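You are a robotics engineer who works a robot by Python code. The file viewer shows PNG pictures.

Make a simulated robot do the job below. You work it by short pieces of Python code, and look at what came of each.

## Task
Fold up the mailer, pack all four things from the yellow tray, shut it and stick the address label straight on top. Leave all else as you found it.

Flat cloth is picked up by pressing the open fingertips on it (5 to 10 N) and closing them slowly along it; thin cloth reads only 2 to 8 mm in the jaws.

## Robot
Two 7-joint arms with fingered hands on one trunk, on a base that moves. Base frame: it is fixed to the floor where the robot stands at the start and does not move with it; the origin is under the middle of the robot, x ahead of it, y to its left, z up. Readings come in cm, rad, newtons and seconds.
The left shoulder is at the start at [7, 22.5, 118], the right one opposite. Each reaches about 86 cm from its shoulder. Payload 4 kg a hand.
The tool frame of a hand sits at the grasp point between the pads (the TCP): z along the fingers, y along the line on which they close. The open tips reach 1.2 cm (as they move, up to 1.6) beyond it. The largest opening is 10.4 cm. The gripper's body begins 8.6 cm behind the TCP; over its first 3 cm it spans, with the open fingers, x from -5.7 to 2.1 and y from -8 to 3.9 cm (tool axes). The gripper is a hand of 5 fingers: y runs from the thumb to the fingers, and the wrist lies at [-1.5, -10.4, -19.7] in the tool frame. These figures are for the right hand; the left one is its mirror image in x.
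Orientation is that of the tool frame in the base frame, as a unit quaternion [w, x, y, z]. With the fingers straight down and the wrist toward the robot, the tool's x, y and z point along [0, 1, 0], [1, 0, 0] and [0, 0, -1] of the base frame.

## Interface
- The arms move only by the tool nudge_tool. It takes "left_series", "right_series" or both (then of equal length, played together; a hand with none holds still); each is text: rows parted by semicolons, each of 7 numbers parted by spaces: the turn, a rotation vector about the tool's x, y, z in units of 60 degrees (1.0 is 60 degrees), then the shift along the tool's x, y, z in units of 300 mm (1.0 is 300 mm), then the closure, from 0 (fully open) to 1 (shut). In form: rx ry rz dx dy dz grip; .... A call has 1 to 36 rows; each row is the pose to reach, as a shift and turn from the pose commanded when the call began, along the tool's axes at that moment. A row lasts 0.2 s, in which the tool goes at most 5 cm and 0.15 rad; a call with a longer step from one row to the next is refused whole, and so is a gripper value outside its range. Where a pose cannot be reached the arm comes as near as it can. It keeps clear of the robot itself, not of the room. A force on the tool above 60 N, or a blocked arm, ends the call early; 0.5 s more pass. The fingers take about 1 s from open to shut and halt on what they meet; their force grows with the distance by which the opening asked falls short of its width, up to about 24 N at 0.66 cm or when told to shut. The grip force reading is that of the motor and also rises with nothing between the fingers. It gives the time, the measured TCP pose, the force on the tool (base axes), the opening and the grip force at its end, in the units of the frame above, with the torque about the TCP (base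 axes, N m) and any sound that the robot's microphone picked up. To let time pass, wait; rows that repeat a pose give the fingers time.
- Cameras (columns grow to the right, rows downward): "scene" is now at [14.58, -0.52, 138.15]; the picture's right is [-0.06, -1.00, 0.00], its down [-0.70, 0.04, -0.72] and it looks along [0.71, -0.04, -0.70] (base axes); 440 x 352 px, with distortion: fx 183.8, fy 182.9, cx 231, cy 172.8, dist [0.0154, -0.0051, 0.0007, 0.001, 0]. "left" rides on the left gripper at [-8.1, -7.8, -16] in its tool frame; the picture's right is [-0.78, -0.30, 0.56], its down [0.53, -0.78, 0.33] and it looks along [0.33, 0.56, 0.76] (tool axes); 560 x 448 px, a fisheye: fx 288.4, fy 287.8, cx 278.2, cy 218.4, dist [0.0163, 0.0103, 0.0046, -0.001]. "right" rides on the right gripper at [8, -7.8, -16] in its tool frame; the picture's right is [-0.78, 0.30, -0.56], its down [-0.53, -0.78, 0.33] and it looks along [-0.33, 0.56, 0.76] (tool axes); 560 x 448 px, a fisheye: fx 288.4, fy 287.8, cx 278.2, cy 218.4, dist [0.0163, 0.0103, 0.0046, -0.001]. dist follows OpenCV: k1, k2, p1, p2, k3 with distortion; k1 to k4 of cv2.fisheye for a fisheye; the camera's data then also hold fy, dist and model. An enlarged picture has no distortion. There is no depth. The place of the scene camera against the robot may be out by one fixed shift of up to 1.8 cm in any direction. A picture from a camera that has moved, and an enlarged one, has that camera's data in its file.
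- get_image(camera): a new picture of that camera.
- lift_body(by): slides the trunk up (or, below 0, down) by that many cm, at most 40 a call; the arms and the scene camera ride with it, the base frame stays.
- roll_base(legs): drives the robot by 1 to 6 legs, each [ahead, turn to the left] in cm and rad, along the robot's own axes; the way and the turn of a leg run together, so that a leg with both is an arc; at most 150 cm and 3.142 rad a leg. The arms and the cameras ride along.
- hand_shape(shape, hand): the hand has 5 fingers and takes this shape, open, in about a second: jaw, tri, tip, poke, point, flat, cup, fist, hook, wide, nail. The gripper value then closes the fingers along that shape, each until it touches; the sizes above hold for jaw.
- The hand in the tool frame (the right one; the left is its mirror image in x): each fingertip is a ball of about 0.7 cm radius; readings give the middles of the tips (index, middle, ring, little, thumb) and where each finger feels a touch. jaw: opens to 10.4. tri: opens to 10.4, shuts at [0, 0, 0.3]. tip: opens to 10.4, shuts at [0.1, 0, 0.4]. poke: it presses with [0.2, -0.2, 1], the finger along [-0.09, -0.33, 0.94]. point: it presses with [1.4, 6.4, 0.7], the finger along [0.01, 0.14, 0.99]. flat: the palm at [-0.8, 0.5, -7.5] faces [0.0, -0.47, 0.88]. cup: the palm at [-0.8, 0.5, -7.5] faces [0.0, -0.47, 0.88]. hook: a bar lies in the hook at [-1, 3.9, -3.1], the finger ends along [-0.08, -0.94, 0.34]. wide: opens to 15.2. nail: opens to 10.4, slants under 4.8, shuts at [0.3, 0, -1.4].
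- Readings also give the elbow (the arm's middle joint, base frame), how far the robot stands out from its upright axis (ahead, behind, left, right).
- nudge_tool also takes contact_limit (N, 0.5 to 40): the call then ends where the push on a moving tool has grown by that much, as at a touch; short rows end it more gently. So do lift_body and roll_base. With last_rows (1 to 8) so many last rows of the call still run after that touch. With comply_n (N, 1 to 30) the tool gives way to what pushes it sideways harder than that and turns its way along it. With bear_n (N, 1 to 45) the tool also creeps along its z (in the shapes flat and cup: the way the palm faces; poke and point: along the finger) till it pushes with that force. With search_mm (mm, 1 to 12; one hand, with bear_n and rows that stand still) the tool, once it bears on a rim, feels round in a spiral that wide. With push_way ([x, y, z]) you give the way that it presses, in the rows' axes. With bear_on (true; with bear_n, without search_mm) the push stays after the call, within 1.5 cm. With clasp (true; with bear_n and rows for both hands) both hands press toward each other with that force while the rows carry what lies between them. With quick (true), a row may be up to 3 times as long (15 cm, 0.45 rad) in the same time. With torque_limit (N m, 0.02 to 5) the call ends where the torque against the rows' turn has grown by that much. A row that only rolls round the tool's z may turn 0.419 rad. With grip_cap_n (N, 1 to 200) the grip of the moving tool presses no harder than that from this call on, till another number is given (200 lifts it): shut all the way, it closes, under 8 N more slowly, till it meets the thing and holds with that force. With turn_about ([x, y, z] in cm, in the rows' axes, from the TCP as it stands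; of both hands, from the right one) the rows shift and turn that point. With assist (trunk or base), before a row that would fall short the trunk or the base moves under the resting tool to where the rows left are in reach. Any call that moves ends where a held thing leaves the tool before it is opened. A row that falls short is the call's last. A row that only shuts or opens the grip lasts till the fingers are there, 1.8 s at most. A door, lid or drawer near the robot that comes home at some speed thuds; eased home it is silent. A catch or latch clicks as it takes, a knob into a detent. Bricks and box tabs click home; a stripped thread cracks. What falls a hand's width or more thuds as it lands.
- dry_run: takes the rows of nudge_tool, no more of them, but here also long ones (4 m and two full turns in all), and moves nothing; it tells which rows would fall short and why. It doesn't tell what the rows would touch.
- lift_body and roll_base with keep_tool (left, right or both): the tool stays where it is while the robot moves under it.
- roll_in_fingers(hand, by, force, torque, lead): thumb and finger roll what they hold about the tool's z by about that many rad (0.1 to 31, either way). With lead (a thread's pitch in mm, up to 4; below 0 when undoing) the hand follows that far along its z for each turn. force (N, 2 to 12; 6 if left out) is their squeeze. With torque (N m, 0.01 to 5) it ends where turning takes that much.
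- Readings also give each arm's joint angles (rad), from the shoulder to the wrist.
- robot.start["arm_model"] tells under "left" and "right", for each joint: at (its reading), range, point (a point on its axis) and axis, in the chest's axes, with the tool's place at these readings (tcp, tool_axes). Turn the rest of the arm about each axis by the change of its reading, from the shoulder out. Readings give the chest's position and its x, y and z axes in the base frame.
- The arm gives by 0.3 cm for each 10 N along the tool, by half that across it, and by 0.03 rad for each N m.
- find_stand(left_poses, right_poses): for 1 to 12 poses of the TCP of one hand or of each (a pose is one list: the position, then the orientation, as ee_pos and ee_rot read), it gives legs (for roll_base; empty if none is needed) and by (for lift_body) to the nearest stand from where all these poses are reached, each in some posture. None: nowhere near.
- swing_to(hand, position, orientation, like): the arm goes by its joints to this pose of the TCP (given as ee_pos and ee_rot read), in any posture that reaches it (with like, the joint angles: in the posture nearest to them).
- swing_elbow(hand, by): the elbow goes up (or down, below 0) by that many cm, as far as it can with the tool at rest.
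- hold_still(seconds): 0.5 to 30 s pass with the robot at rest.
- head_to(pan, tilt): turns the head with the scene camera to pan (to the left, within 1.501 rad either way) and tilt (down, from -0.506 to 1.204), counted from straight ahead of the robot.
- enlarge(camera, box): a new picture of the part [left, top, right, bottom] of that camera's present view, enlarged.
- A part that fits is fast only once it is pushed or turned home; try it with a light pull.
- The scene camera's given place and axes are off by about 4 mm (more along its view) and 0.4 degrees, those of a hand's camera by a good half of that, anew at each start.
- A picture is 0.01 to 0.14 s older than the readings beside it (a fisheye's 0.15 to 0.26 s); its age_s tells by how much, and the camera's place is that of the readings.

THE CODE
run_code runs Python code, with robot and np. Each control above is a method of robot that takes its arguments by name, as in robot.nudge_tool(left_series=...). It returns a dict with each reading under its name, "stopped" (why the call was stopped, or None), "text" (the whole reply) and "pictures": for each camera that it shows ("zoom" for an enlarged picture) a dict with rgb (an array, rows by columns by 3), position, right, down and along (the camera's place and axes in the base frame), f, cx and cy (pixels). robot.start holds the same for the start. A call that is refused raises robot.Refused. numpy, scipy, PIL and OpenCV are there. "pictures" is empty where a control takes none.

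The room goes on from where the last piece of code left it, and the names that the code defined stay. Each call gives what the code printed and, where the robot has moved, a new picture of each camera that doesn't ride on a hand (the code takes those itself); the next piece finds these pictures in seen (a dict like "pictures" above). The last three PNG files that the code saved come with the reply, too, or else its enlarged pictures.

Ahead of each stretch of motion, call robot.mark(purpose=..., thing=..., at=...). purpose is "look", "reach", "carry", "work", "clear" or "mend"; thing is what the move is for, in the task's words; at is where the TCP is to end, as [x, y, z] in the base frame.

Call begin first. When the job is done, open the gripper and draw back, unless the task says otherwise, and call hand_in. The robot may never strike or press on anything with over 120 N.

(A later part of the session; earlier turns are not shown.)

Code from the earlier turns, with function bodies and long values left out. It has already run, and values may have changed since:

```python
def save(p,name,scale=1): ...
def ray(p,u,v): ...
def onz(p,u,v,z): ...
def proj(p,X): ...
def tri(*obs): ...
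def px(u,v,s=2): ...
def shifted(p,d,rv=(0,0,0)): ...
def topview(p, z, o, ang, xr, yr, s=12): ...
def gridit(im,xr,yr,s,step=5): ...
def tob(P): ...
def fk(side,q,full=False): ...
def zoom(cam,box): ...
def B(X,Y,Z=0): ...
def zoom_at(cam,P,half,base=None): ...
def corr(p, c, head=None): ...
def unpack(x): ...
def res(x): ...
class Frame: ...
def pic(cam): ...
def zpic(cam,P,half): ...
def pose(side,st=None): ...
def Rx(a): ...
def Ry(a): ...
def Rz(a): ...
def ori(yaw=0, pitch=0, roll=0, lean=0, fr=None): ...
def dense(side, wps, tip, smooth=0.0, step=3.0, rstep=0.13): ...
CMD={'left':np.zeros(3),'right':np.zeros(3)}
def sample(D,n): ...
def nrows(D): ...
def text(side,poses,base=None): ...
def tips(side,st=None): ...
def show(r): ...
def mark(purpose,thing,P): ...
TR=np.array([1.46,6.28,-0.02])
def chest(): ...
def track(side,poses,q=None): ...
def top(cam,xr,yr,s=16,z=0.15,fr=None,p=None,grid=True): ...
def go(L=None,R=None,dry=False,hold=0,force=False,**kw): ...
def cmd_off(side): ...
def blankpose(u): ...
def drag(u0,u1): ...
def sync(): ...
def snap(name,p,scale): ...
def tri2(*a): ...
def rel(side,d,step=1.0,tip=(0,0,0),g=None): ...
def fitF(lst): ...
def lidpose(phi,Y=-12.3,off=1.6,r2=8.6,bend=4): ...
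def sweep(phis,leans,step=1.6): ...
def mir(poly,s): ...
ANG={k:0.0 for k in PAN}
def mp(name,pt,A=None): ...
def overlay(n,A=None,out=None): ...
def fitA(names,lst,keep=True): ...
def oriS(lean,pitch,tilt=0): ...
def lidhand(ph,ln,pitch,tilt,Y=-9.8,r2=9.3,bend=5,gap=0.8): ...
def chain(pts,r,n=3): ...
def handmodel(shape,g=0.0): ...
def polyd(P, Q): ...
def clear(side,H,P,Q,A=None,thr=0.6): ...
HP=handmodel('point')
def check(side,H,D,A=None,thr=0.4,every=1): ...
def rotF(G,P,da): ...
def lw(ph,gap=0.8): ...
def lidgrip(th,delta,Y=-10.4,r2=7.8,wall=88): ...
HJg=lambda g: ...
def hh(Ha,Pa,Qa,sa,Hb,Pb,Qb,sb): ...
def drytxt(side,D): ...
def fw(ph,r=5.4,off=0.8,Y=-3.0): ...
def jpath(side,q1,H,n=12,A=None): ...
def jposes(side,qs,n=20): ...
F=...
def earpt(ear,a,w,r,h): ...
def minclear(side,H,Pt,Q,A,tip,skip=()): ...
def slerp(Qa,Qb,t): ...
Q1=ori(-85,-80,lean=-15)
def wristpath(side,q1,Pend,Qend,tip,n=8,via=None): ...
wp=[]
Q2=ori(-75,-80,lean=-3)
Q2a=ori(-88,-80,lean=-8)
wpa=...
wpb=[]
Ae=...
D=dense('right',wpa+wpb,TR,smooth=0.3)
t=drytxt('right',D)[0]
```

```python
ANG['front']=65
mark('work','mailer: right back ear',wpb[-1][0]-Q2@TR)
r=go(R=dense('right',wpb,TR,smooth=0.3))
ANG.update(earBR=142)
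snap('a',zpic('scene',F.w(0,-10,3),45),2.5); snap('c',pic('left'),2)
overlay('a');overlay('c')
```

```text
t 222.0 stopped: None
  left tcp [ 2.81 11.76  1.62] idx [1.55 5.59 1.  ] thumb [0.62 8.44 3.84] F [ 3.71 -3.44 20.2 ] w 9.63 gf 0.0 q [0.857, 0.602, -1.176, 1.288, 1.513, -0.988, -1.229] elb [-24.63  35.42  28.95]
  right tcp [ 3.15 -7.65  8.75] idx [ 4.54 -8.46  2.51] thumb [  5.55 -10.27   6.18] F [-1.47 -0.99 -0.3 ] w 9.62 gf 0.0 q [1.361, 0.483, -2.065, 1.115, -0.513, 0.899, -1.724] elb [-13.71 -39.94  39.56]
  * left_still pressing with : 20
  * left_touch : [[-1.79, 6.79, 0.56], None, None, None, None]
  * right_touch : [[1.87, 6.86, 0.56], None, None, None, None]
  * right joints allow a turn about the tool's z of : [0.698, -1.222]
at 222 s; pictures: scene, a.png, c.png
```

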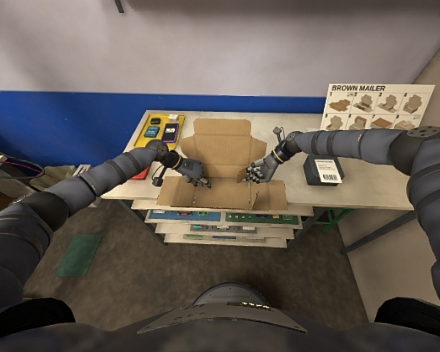

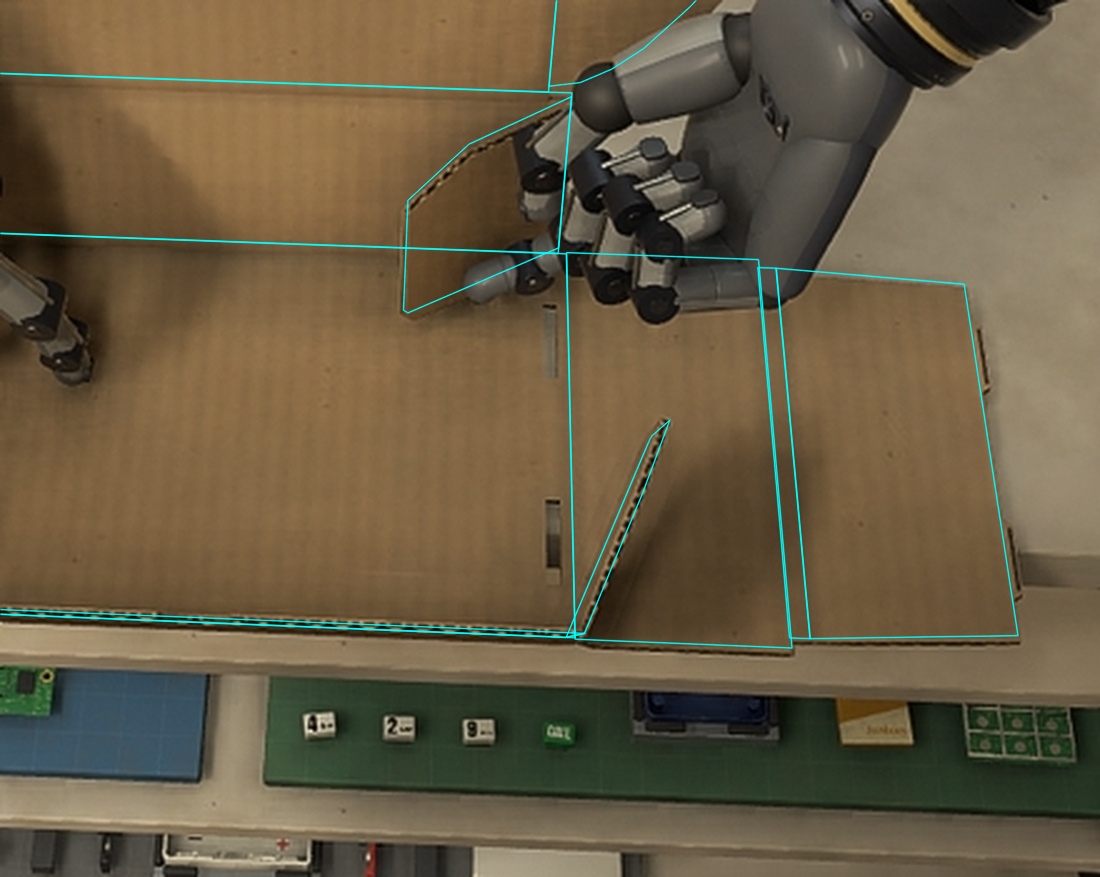

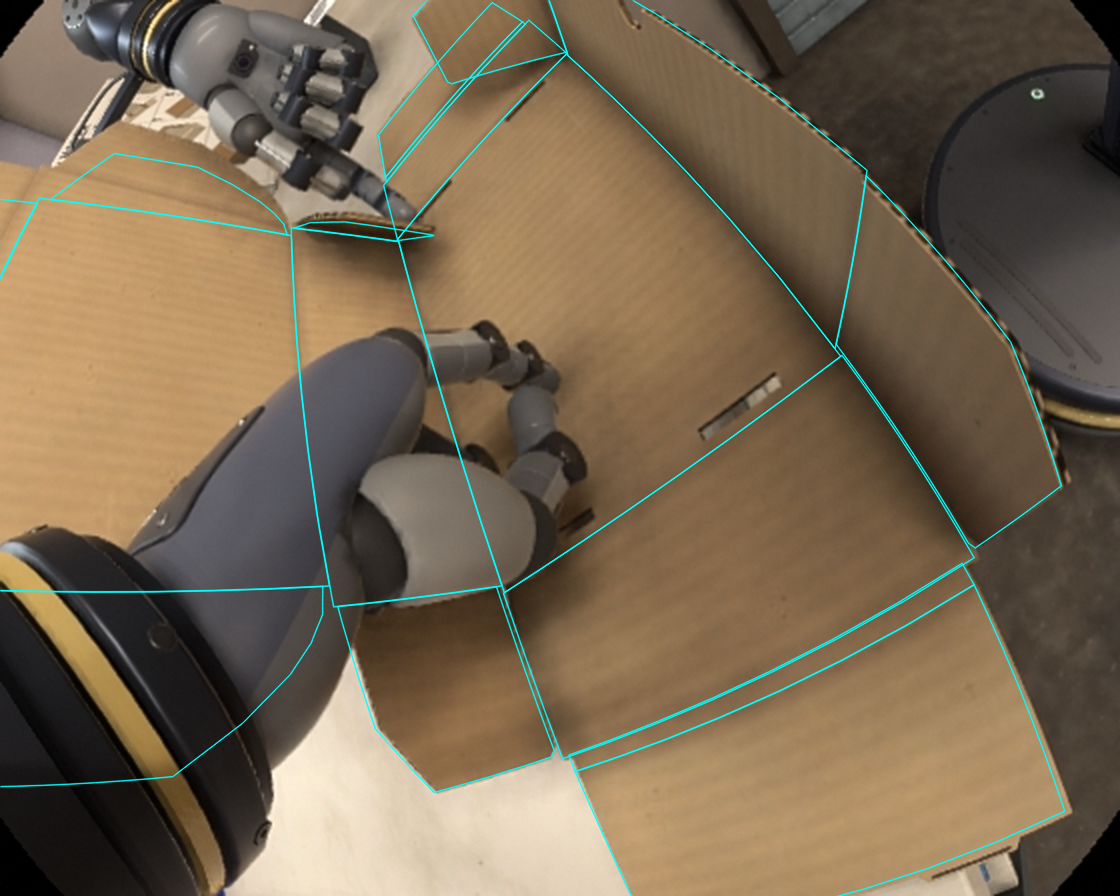

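```python
sync(); print(CMD)
ANG.update(earBR=70)
def flapA(sd,c1,c2,ears=None):
    A=dict(ANG); A['out'+sd]=c1; A['strip'+sd]=min(c2,90); A['in'+sd]=max(0,c2-90)
    if ears is not None: A['earF'+sd]=A['earB'+sd]=ears
    return A
def flappt(sd,X,c1,c2,d):
    A=flapA(sd,c1,c2,None if c1<60 else 90); s_=1 if sd=='L' else -1
    return mp('in'+sd,(X,s_*(18.35+d),-0.85),A),A
Q3=ori(-90,-85)
wpa=[(F.w(3.6,-10,2.8),Q2,0,2),(F.w(3.1,-13,2.8),Q2,0,2.5),(F.w(2.3,-17,2.7),Q2,0,3),(F.w(-1.5,-23,2.3),slerp(Q2,Q3,.6),0,3.5),(F.w(-5.3,-27.3,1.2),Q3,0,3),(F.w(-5.6,-27.6,-1.3),Q3,0,2),(F.w(-5.5,-24.8,-1.4),Q3,0,1.5)]
D=dense('right',wpa,TR,smooth=0.3); check('right',HP,D,thr=0.7)
wpb=[]
for c1,c2,d,pit in[(0,0,6.4,-85),(15,0,6.3,-85),(30,0,6.3,-85),(45,0,6.3,-83),(60,0,6.3,-81),(75,0,6.3,-78),(90,0,6.3,-75),(103,8,6.3,-72),(105,30,6.1,-67),(103,55,5.8,-60),(100,80,5.6,-52),(97,105,5.4,-44),(95,130,5.2,-35),(95,145,5.1,-30)]:
    Pe,Ae=flappt('R',-5.4,c1,c2,d); Q=ori(-90,pit)
    wpb.append((F.w(Pe),Q,0,2.0)); print(c1,c2,Pe.round(1),minclear('right',HP,Pe,Q,Ae,TR,[('idx','inR')]),hh(HP,*pose('left'),'left',HP,F.w(Pe)-Q@TR,Q,'right'))
D=dense('right',wpa+wpb,TR,smooth=0.3); t,ps=drytxt('right',D); print(t,nrows(D))
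for t in track('right',ps)[::3]: print(t[0],round(t[1],2),t[3],t[4])
```

```text
{'left': array([-0.31,  0.43, -1.54]), 'right': array([ 0.15,  0.03, -0.12])}
 row 0 [('idx', 'earBR', -0.7), ('mid', 'earBR', -0.6)]
 row 1 [('idx', 'earBR', -0.8), ('mid', 'earBR', 0.2), ('thumb', 'earBR', -0.8)]
 row 2 [('idx', 'earBR', -0.3), ('thumb', 'earBR', 0.6)]
 row 10 [('idx', 'inR', 0.6)]
 row 11 [('idx', 'inR', 0.4)]
0 0 [ -5.4 -24.8  -0.7] ('idx', 'table', 0.9) (29.6, 'idx', 'idx')
15 0 [ -5.4 -24.4   2.7] ('thumb', 'inR', 2.0) (29.2, 'idx', 'idx')
30 0 [ -5.4 -23.3   5.9] ('thumb', 'inR', 2.1) (28.3, 'idx', 'idx')
45 0 [ -5.4 -21.4   8.8] ('thumb', 'inR', 2.3) (26.9, 'idx', 'idx')
60 0 [ -5.4 -18.8  11. ] ('thumb', 'inR', 2.5) (25.0, 'idx', 'idx')
75 0 [ -5.4 -15.8  12.6] ('', '', 2.5) (22.5, 'idx', 'idx')
90 0 [ -5.4 -12.4  13.2] ('', '', 2.5) (19.7, 'idx', 'idx')
103 8 [-5.4 -8.6 12.9] ('', '', 2.5) (16.3, 'idx', 'idx')
105 30 [-5.4 -6.1 11.6] ('', '', 2.5) (13.7, 'idx', 'idx')
103 55 [-5.4 -5.   9.7] ('', '', 2.5) (12.1, 'idx', 'idx')
100 80 [-5.4 -4.8  7.7] ('', '', 2.5) (11.4, 'idx', 'idx')
97 105 [-5.4 -5.4  5.8] ('', '', 2.5) (10.7, 'idx', 'thumb')
95 130 [-5.4 -6.5  4.2] ('idx', 'stripR', 1.7) (10.2, 'idx', 'thumb')
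95 145 [-5.4 -7.3  3.4] ('idx', 'stripR', 1.0) (10.3, 'idx', 'thumb')
every row is in reach 31
[ 1.35  0.52 -2.03  1.15 -0.56  0.9  -1.7 ] 0.0 [-14.31 -40.98  39.71] [  6.6  -25.85  22.41]
[ 1.3   0.72 -1.93  1.23 -0.67  0.98 -1.74] 0.0 [-17.75 -46.67  39.37] [  4.71 -33.42  22.49]
[ 1.14  1.07 -1.82  1.51 -0.69  0.8  -1.78] 0.0 [-26.62 -54.82  39.22] [ -4.87 -42.85  20.55]
[ 0.96  1.12 -1.72  1.51 -0.67  0.74 -1.88] 0.0 [-29.22 -55.76  37.49] [ -8.53 -44.85  17.05]
[ 1.    1.15 -1.68  1.64 -0.78  0.72 -1.71] 0.0 [-29.56 -56.26  38.57] [ -8.36 -42.65  20.39]
[ 1.1   1.2  -1.66  1.8  -0.94  0.74 -1.45] 0.0 [-30.07 -57.03  40.6 ] [ -8.36 -40.12  26.19]
[ 1.22  1.16 -1.65  1.95 -1.18  0.74 -1.07] 0.0 [-28.09 -56.23  41.58] [ -8.36 -34.55  31.31]
[ 1.3   0.99 -1.66  2.02 -1.45  0.79 -0.66] 0.0 [-23.48 -53.21  41.6 ] [ -8.36 -27.04  34.43]
[ 1.33  0.76 -1.68  1.99 -1.67  0.87 -0.34] 0.0 [-18.13 -47.64  40.7 ] [ -8.36 -18.75  34.76]
[ 1.35  0.44 -1.77  1.82 -1.82  1.14 -0.1 ] 0.0 [-13.2  -38.44  40.  ] [-8.36 -8.7  32.44]
[ 1.35  0.23 -1.87  1.63 -1.83  1.36 -0.05] 0.0 [-11.75 -31.77  39.32] [-8.36 -2.72 28.85]
at 222 s; pictures: scene
```

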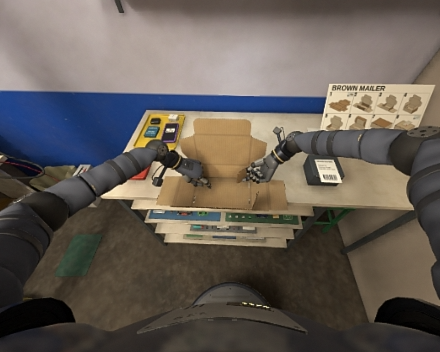

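```python
mark('reach','mailer: right side flap',F.w(-5.5,-24.8,-1.4)-Q3@TR)
r=go(R=dense('right',wpa,TR,smooth=0.3))
snap('a',zpic('scene',F.w(0,-12,3),48),2.5); snap('b',pic('right'),2); snap('c',pic('left'),2)
overlay('a');overlay('b');overlay('c')
```

```text
t 224.9 stopped: None
  left tcp [ 2.82 11.75  1.65] idx [1.56 5.57 1.03] thumb [0.64 8.42 3.87] F [ 2.59 -2.97 21.6 ] w 9.63 gf 0.1 q [0.857, 0.602, -1.175, 1.286, 1.515, -0.986, -1.23] elb [-24.55  35.37  29.43]
  right tcp [ -6.89 -24.26   4.91] idx [ -5.44 -24.81  -1.2 ] thumb [ -5.1  -27.2    2.19] F [-0.12  1.26  0.6 ] w 0.03 gf 0.2 q [1.208, 1.052, -2.08, 1.532, -0.417, 0.635, -2.03] elb [-25.78 -54.63  39.67]
  * left_still pressing with : 20
  * left_touch : [[-1.9, 6.86, 0.51], None, None, None, None]
  * right joints allow a turn about the tool's z of : [1.571, -0.698]
at 225 s; pictures: scene, a.png, b.png, c.png
```

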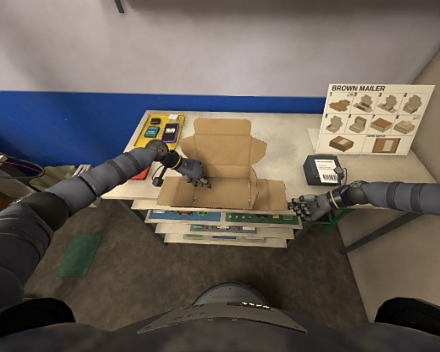

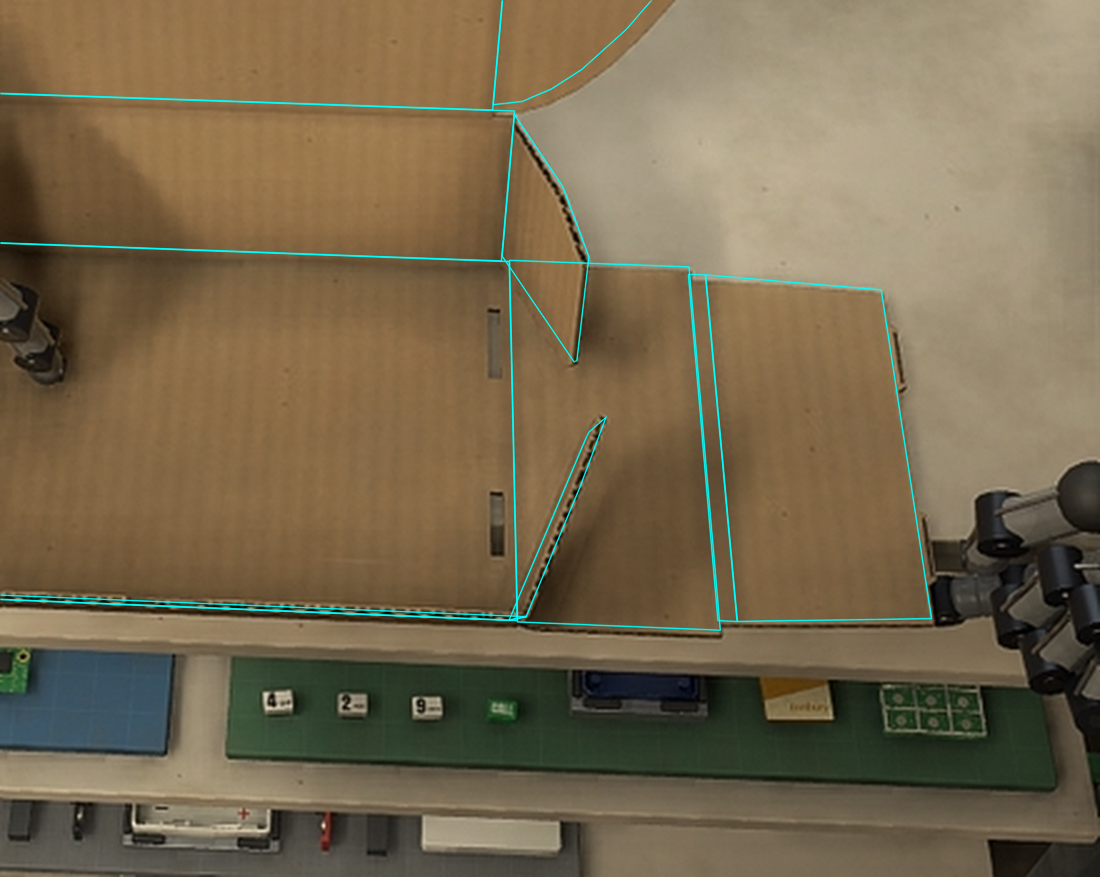

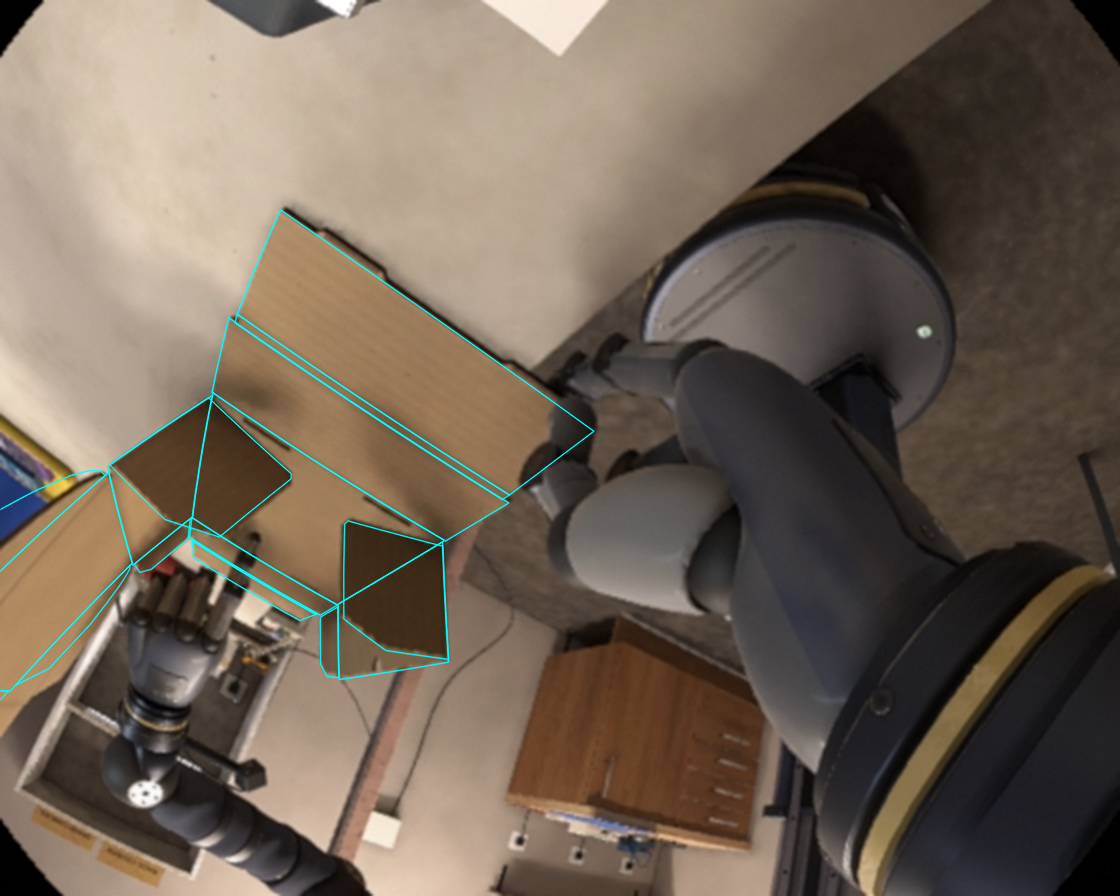

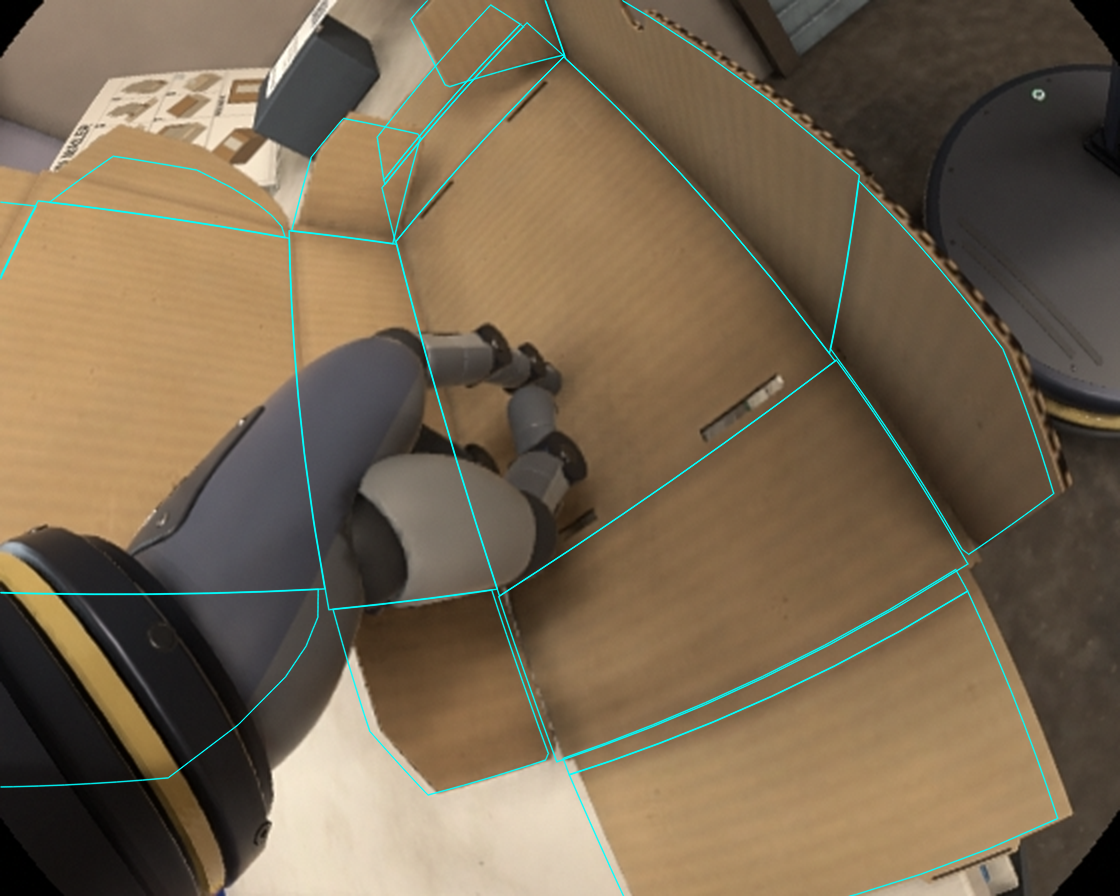

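```python
mark('work','mailer: right side wall',wpb[-1][0]-wpb[-1][1]@TR)
r=go(R=dense('right',wpb[:7],TR,smooth=0.3))
ANG.update(outR=90,earFR=90,earBR=90,lid=12)
snap('a',zpic('scene',F.w(0,-10,5),48),2.5); snap('b',pic('right'),2); snap('c',pic('left'),2)
overlay('a');overlay('b');overlay('c')
```

```text
t 227.7 stopped: None
  left tcp [ 3.01 11.8   1.53] idx [1.57 5.56 0.81] thumb [0.82 8.48 3.75] F [ 2.51 -2.44 22.3 ] w 0.01 gf 0.0 q [0.857, 0.602, -1.175, 1.286, 1.515, -0.988, -1.232] elb [-24.55  35.37  29.43]
  right tcp [ -6.86 -10.61  19.23] idx [ -5.45 -12.22  13.3 ] thumb [ -5.09 -13.99  17.05] F [-0.3  -0.85  0.6 ] w 9.61 gf 0.1 q [1.733, 0.899, -2.206, 2.018, -1.182, 0.508, -0.791] elb [-20.5  -51.01  49.57]
  * left_still pressing with : 20
  * left_touch : [[-1.8, 6.79, 0.5], None, None, None, None]
  * right_touch : [[1.4, 6.1, 0.57], None, None, None, None]
  * right joints allow a turn about the tool's z of : [5.585, -0.175]
at 228 s; pictures: scene, a.png, b.png, c.png
```

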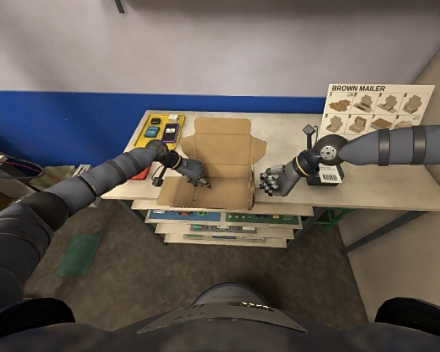

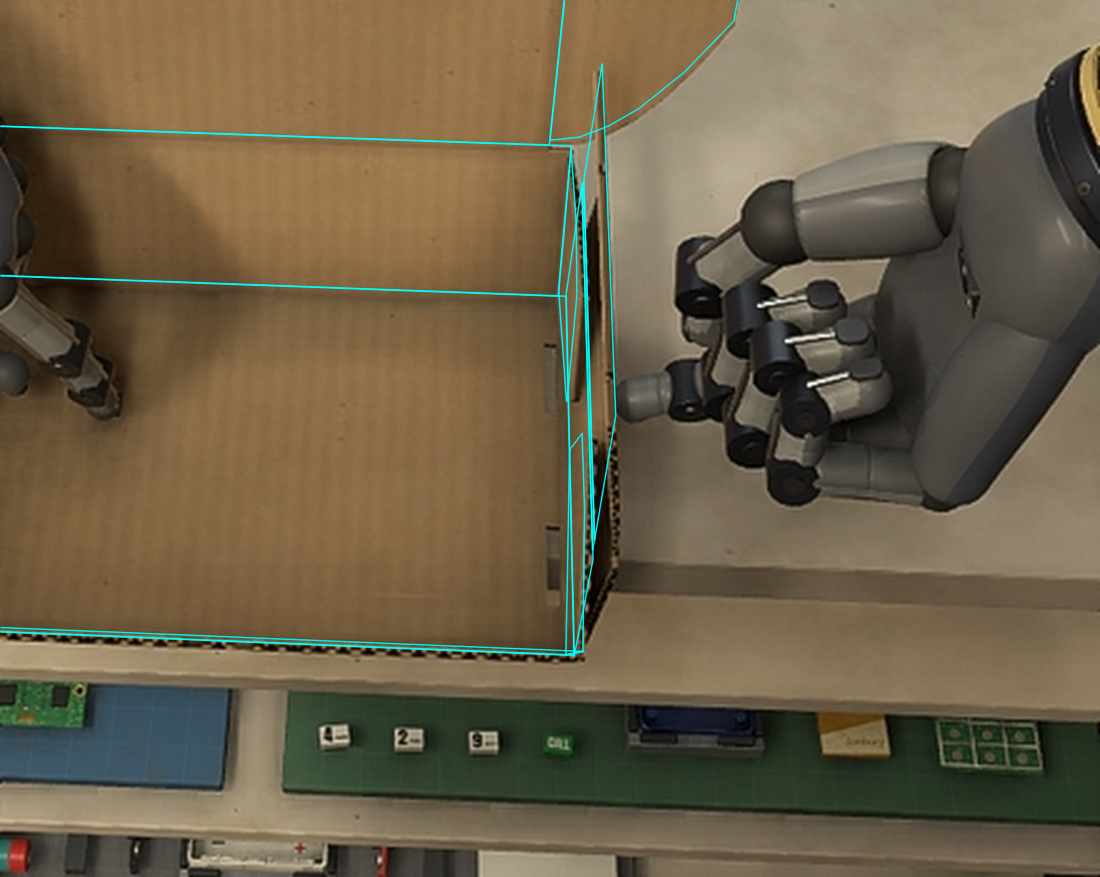

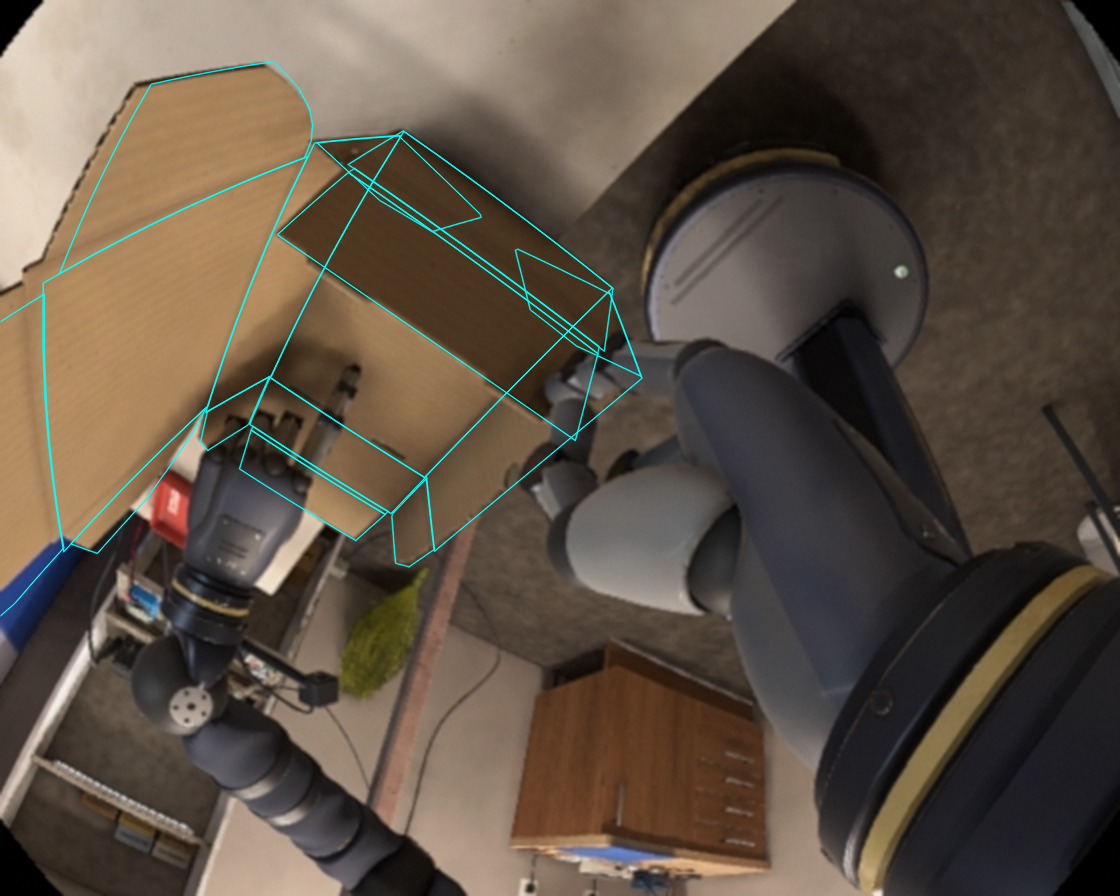

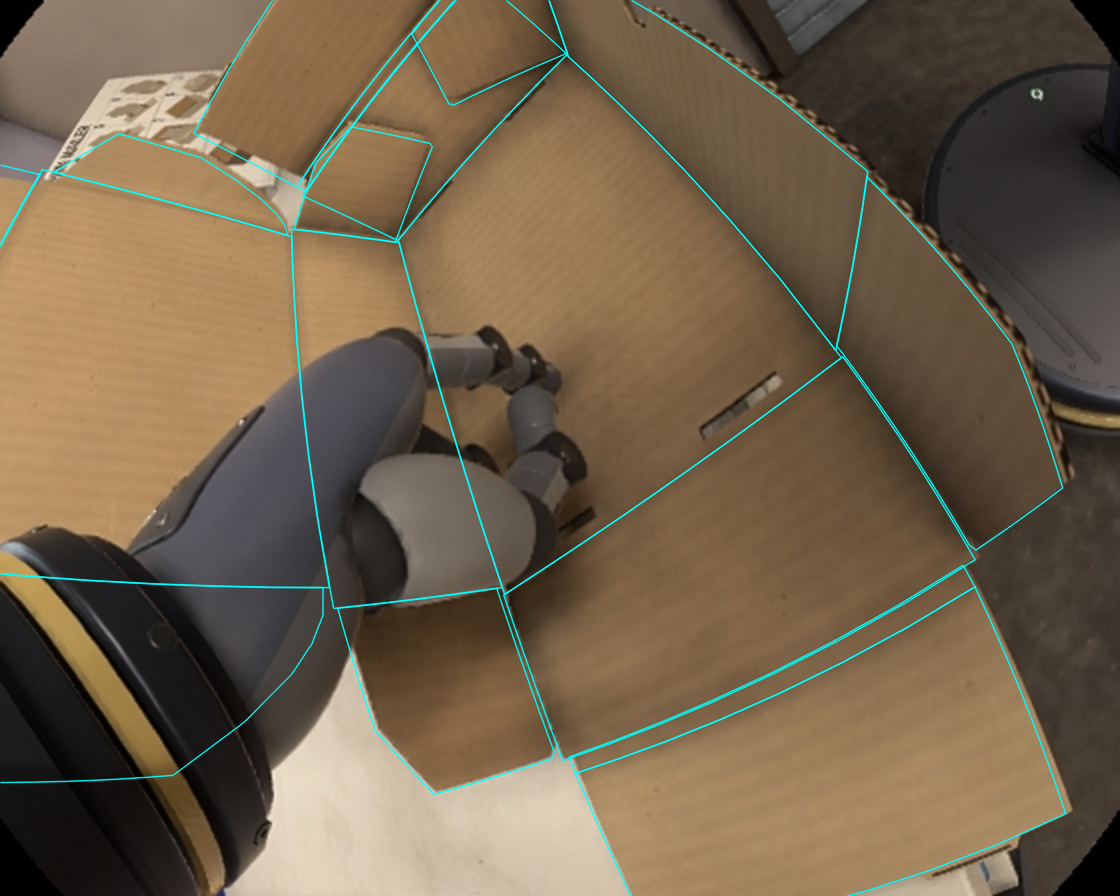

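```python
r=go(R=dense('right',[(a,b,c,1.6) for a,b,c,_ in wpb[7:10]],TR,smooth=0.3))
ANG.update(flapA('R',103,55,100))
snap('a',zpic('scene',F.w(0,-6,5),48),2.5); snap('b',pic('right'),2); snap('c',pic('left'),2)
overlay('a');overlay('b');overlay('c')
```

```text
t 229.6 stopped: None
  left tcp [ 2.99 11.78  1.52] idx [1.55 5.53 0.8 ] thumb [0.8  8.46 3.74] F [ 2.51 -1.1  21.3 ] w 9.63 gf 0.1 q [0.855, 0.6, -1.176, 1.283, 1.515, -0.986, -1.234] elb [-24.57  35.66  29.21]
  right tcp [-6.86 -2.14 15.09] idx [-5.49 -5.25  9.9 ] thumb [-5.09 -5.97 13.88] F [ 0.14 -1.16  1.9 ] w 9.61 gf 0.0 q [1.731, 0.469, -2.199, 1.916, -1.543, 0.609, -0.162] elb [-12.91 -39.62  50.85]
  * left_still pressing with : 20
  * left_touch : [[-1.9, 6.8, 0.48], None, None, None, None]
  * right_touch : [[1.07, 6.69, 0.49], None, None, None, None]
  * right joints allow a turn about the tool's z of : [4.014, -0.873]
at 230 s; pictures: scene, a.png, b.png, c.png
```

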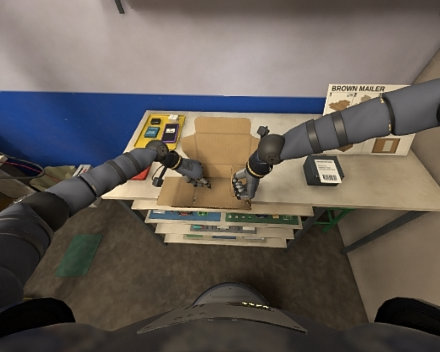

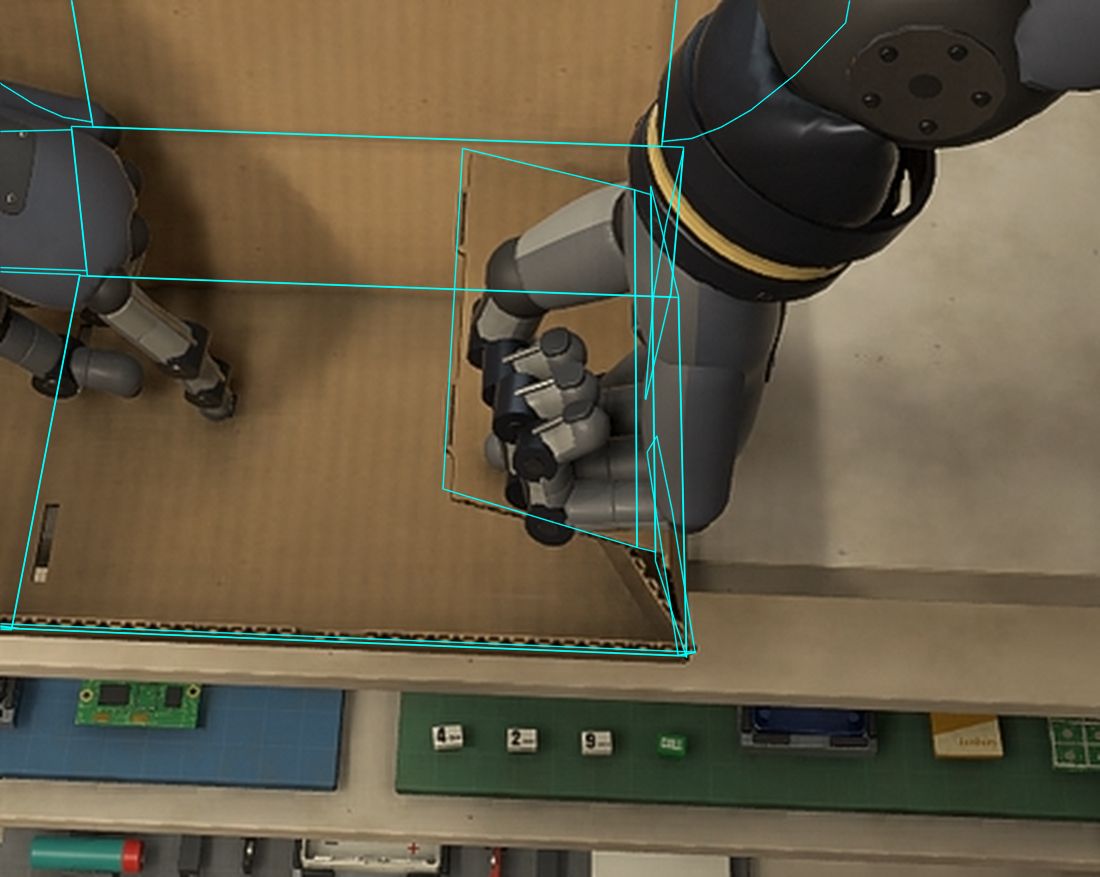

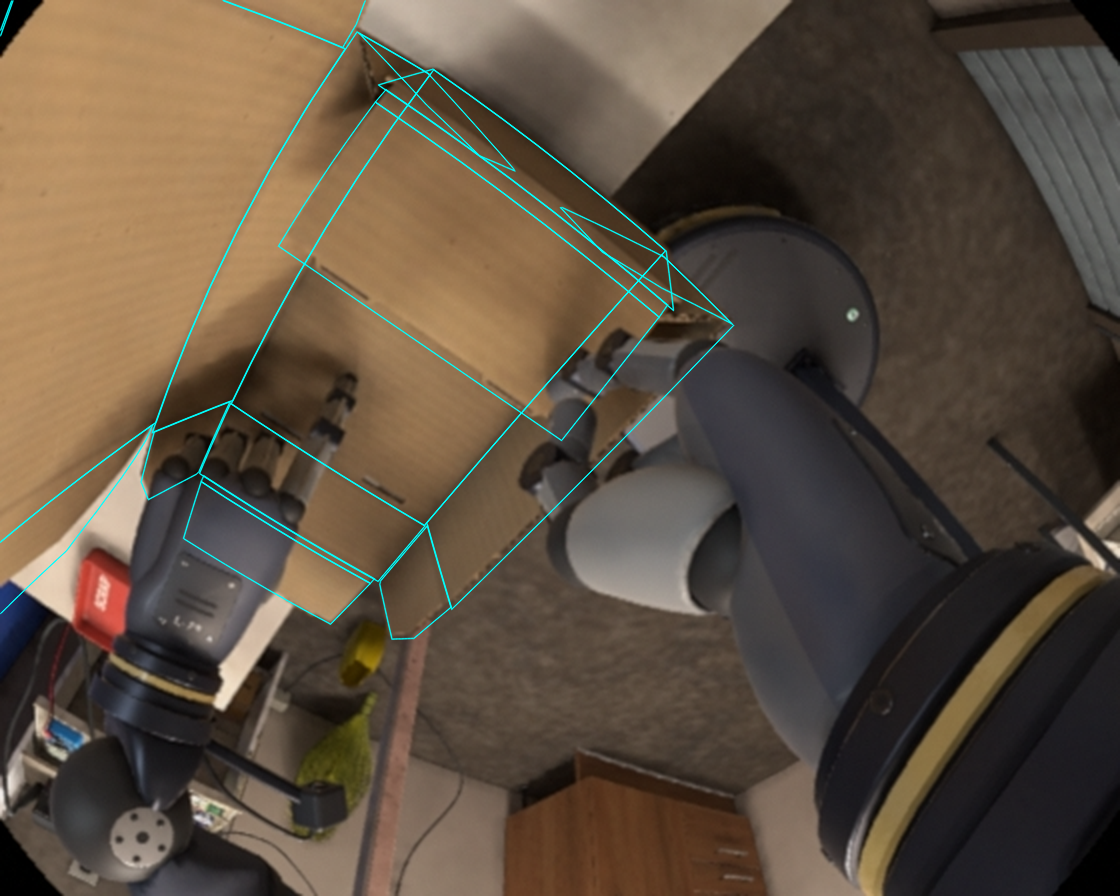

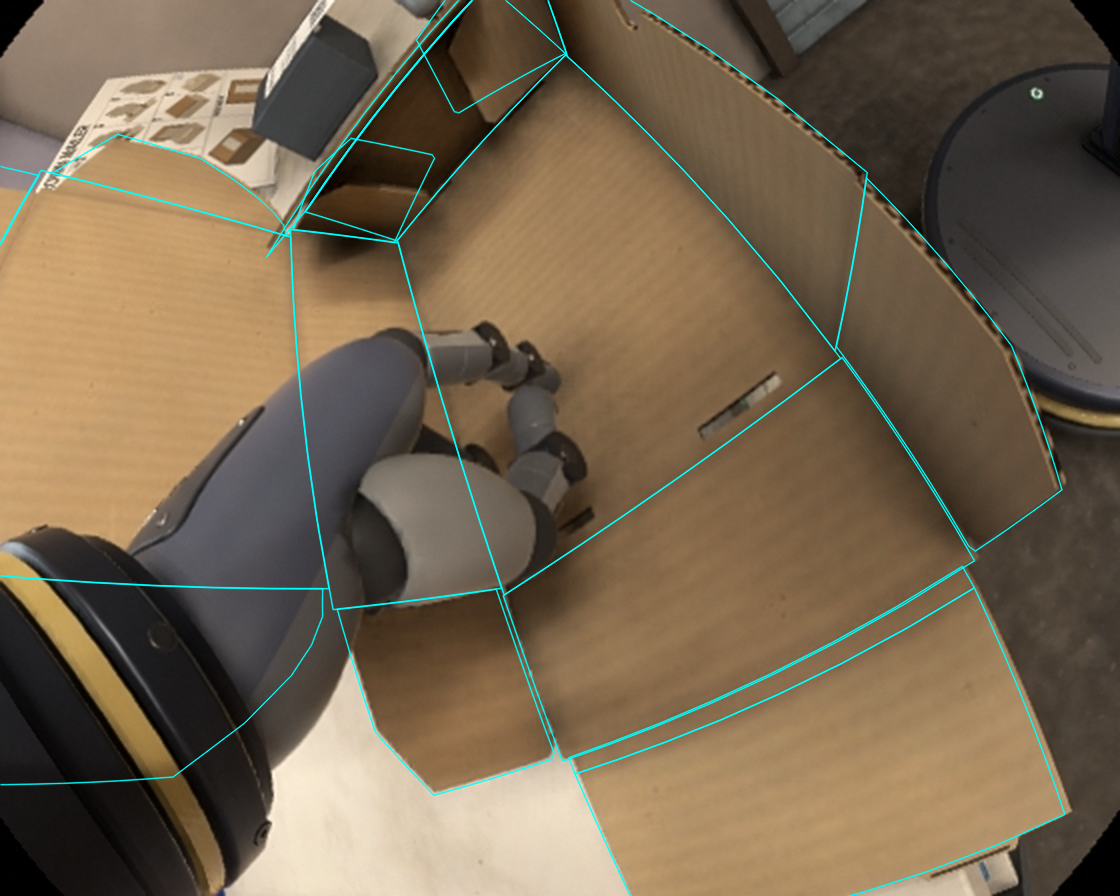

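```python
r=go(R=dense('right',[(a,b,c,1.4) for a,b,c,_ in wpb[10:12]],TR,smooth=0.3))
ANG.update(flapA('R',97,105,110))
snap('a',zpic('scene',F.w(0,-6,5),48),2.5); snap('b',pic('right'),2); snap('c',pic('left'),2)
overlay('a');overlay('b');overlay('c')
```

```text
t 230.7 stopped: None
  left tcp [ 2.6  11.67  1.75] idx [1.41 5.61 0.97] thumb [0.42 8.32 3.94] F [ 4.28 -2.34 21.  ] w 9.63 gf 0.0 q [0.853, 0.599, -1.178, 1.279, 1.508, -0.981, -1.232] elb [-24.33  35.61  29.33]
  right tcp [-6.64 -1.46 11.67] idx [-5.44 -4.74  8.47] thumb [-4.89 -5.48 11.78] F [  0.78 -15.49  41.3 ] w 9.61 gf 0.1 q [1.733, 0.211, -2.224, 1.78, -1.552, 0.864, -0.005] elb [-11.22 -31.28  51.43]
  * left_still pressing with : 20
  * left_touch : [[-1.68, 6.58, 0.52], None, None, None, None]
  * right_touch : [[0.85, 4.81, 0.9], None, None, None, None]
  * right joints allow a turn about the tool's z of : [5.934, -1.047]
at 231 s; pictures: scene, a.png, b.png, c.png
```

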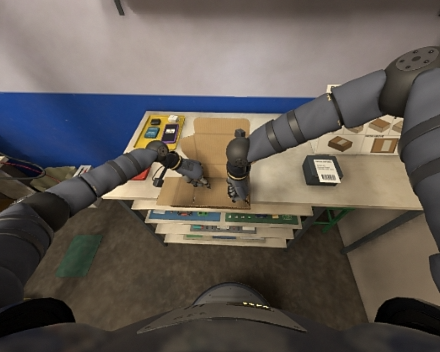

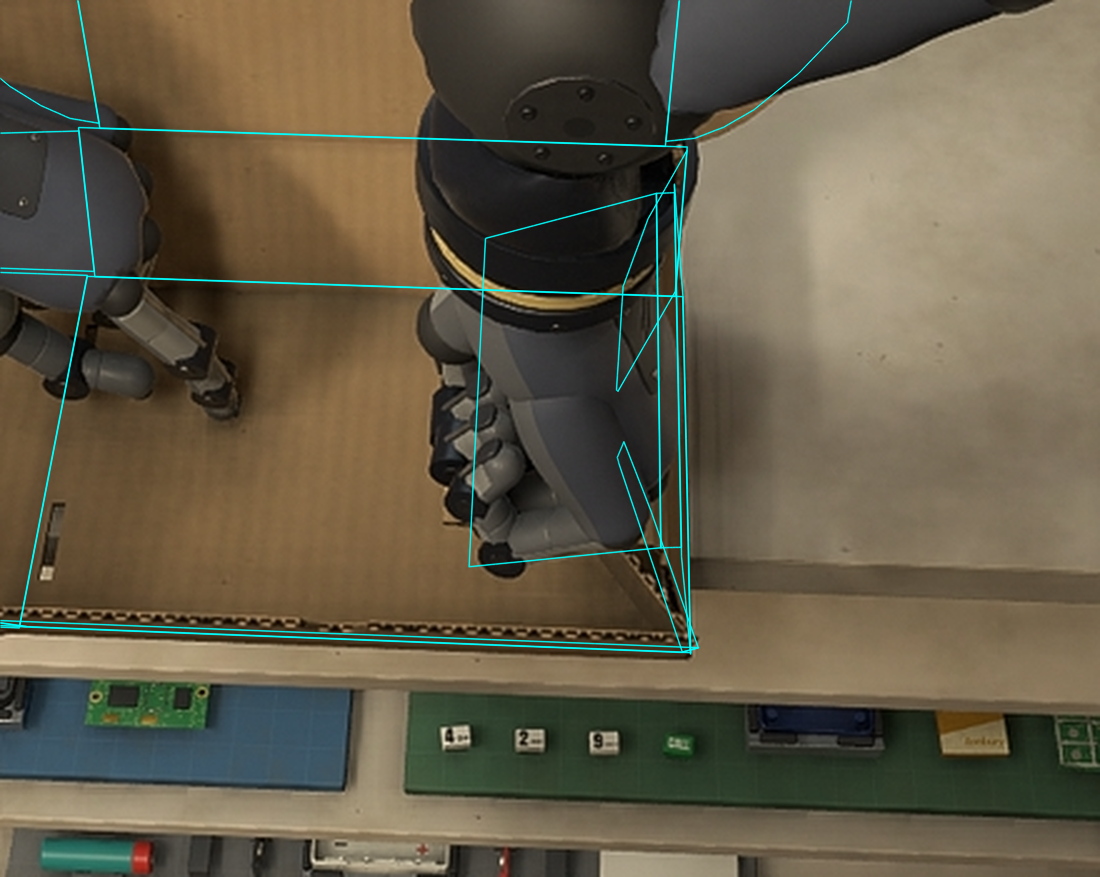

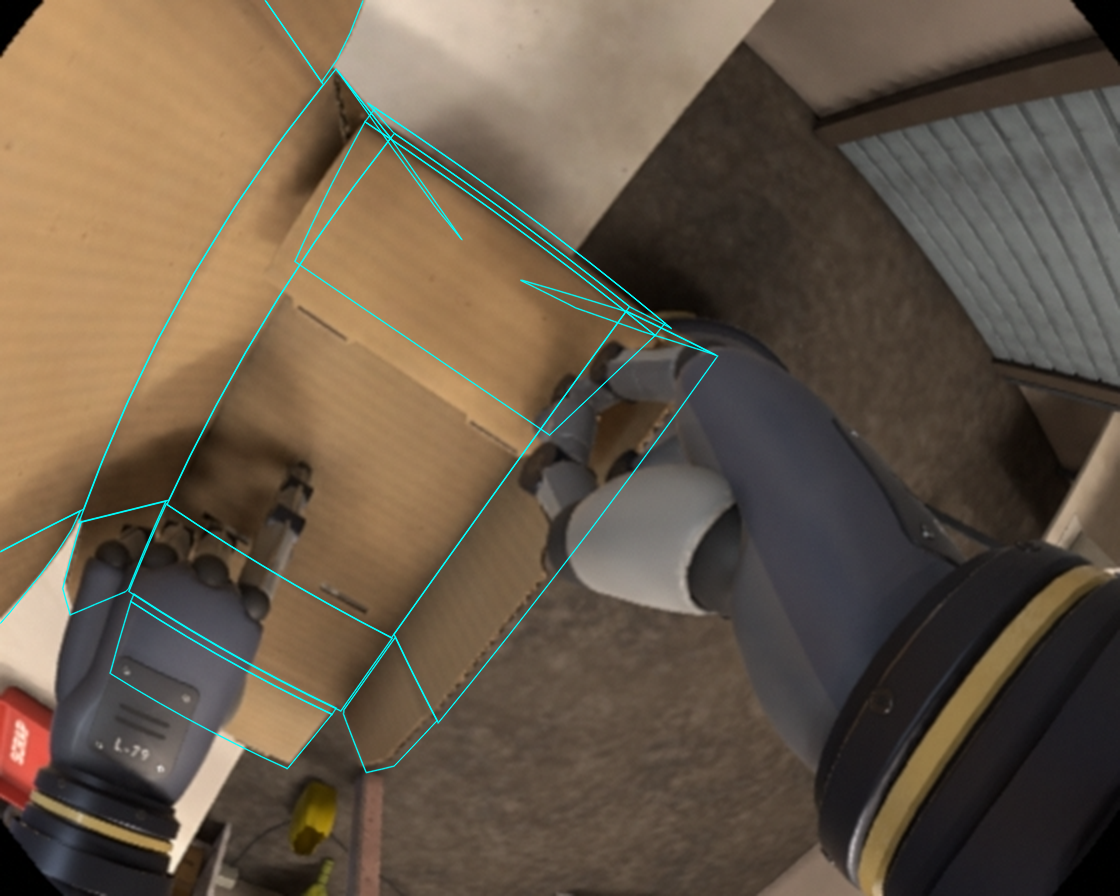

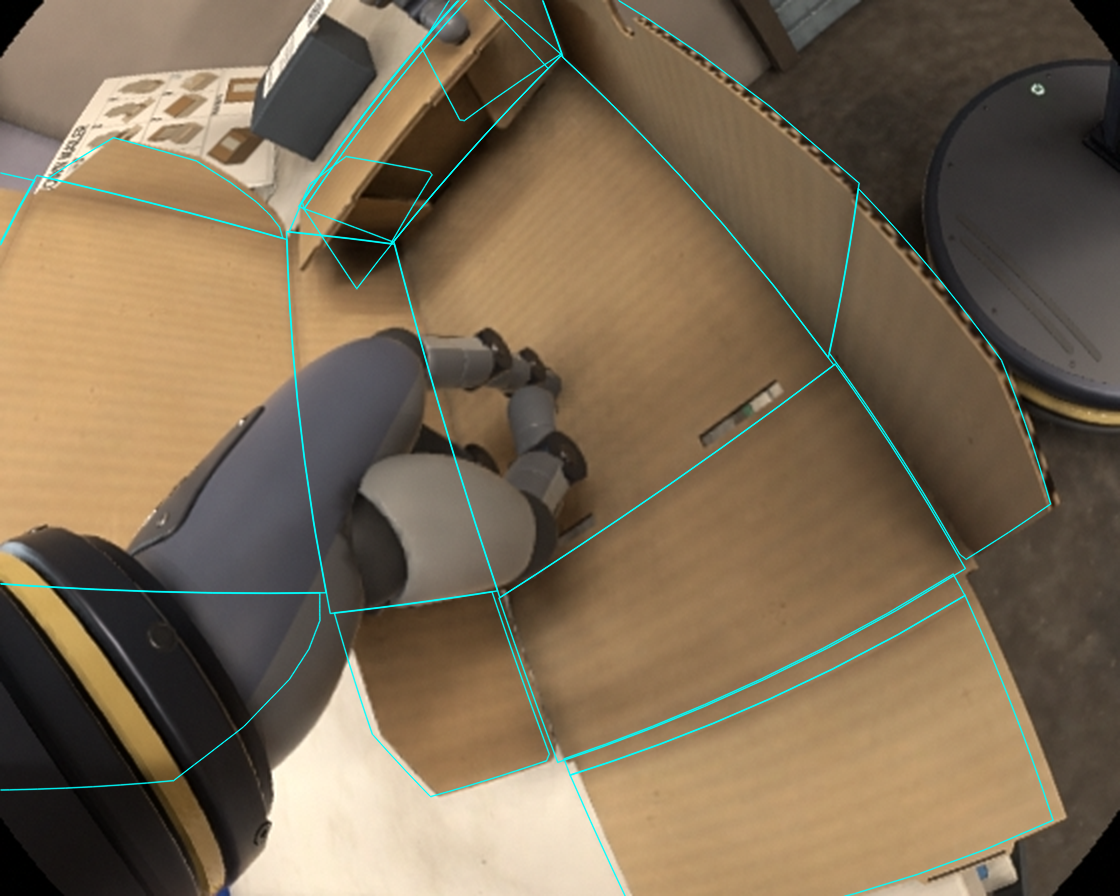

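```python
snap('a',zpic('scene',F.w(-7,-9,6),16),2.5); snap('c',zpic('left',F.w(0,-9,5),70),2); snap('b',zpic('right',F.w(6,-9.5,7),50),2)
sync(); print(CMD)
```

```text
{'left': array([-0.09,  0.61, -1.76]), 'right': array([-0.3 ,  0.67, -1.61])}
at 231 s; pictures: scene, a.png, c.png, b.png
```

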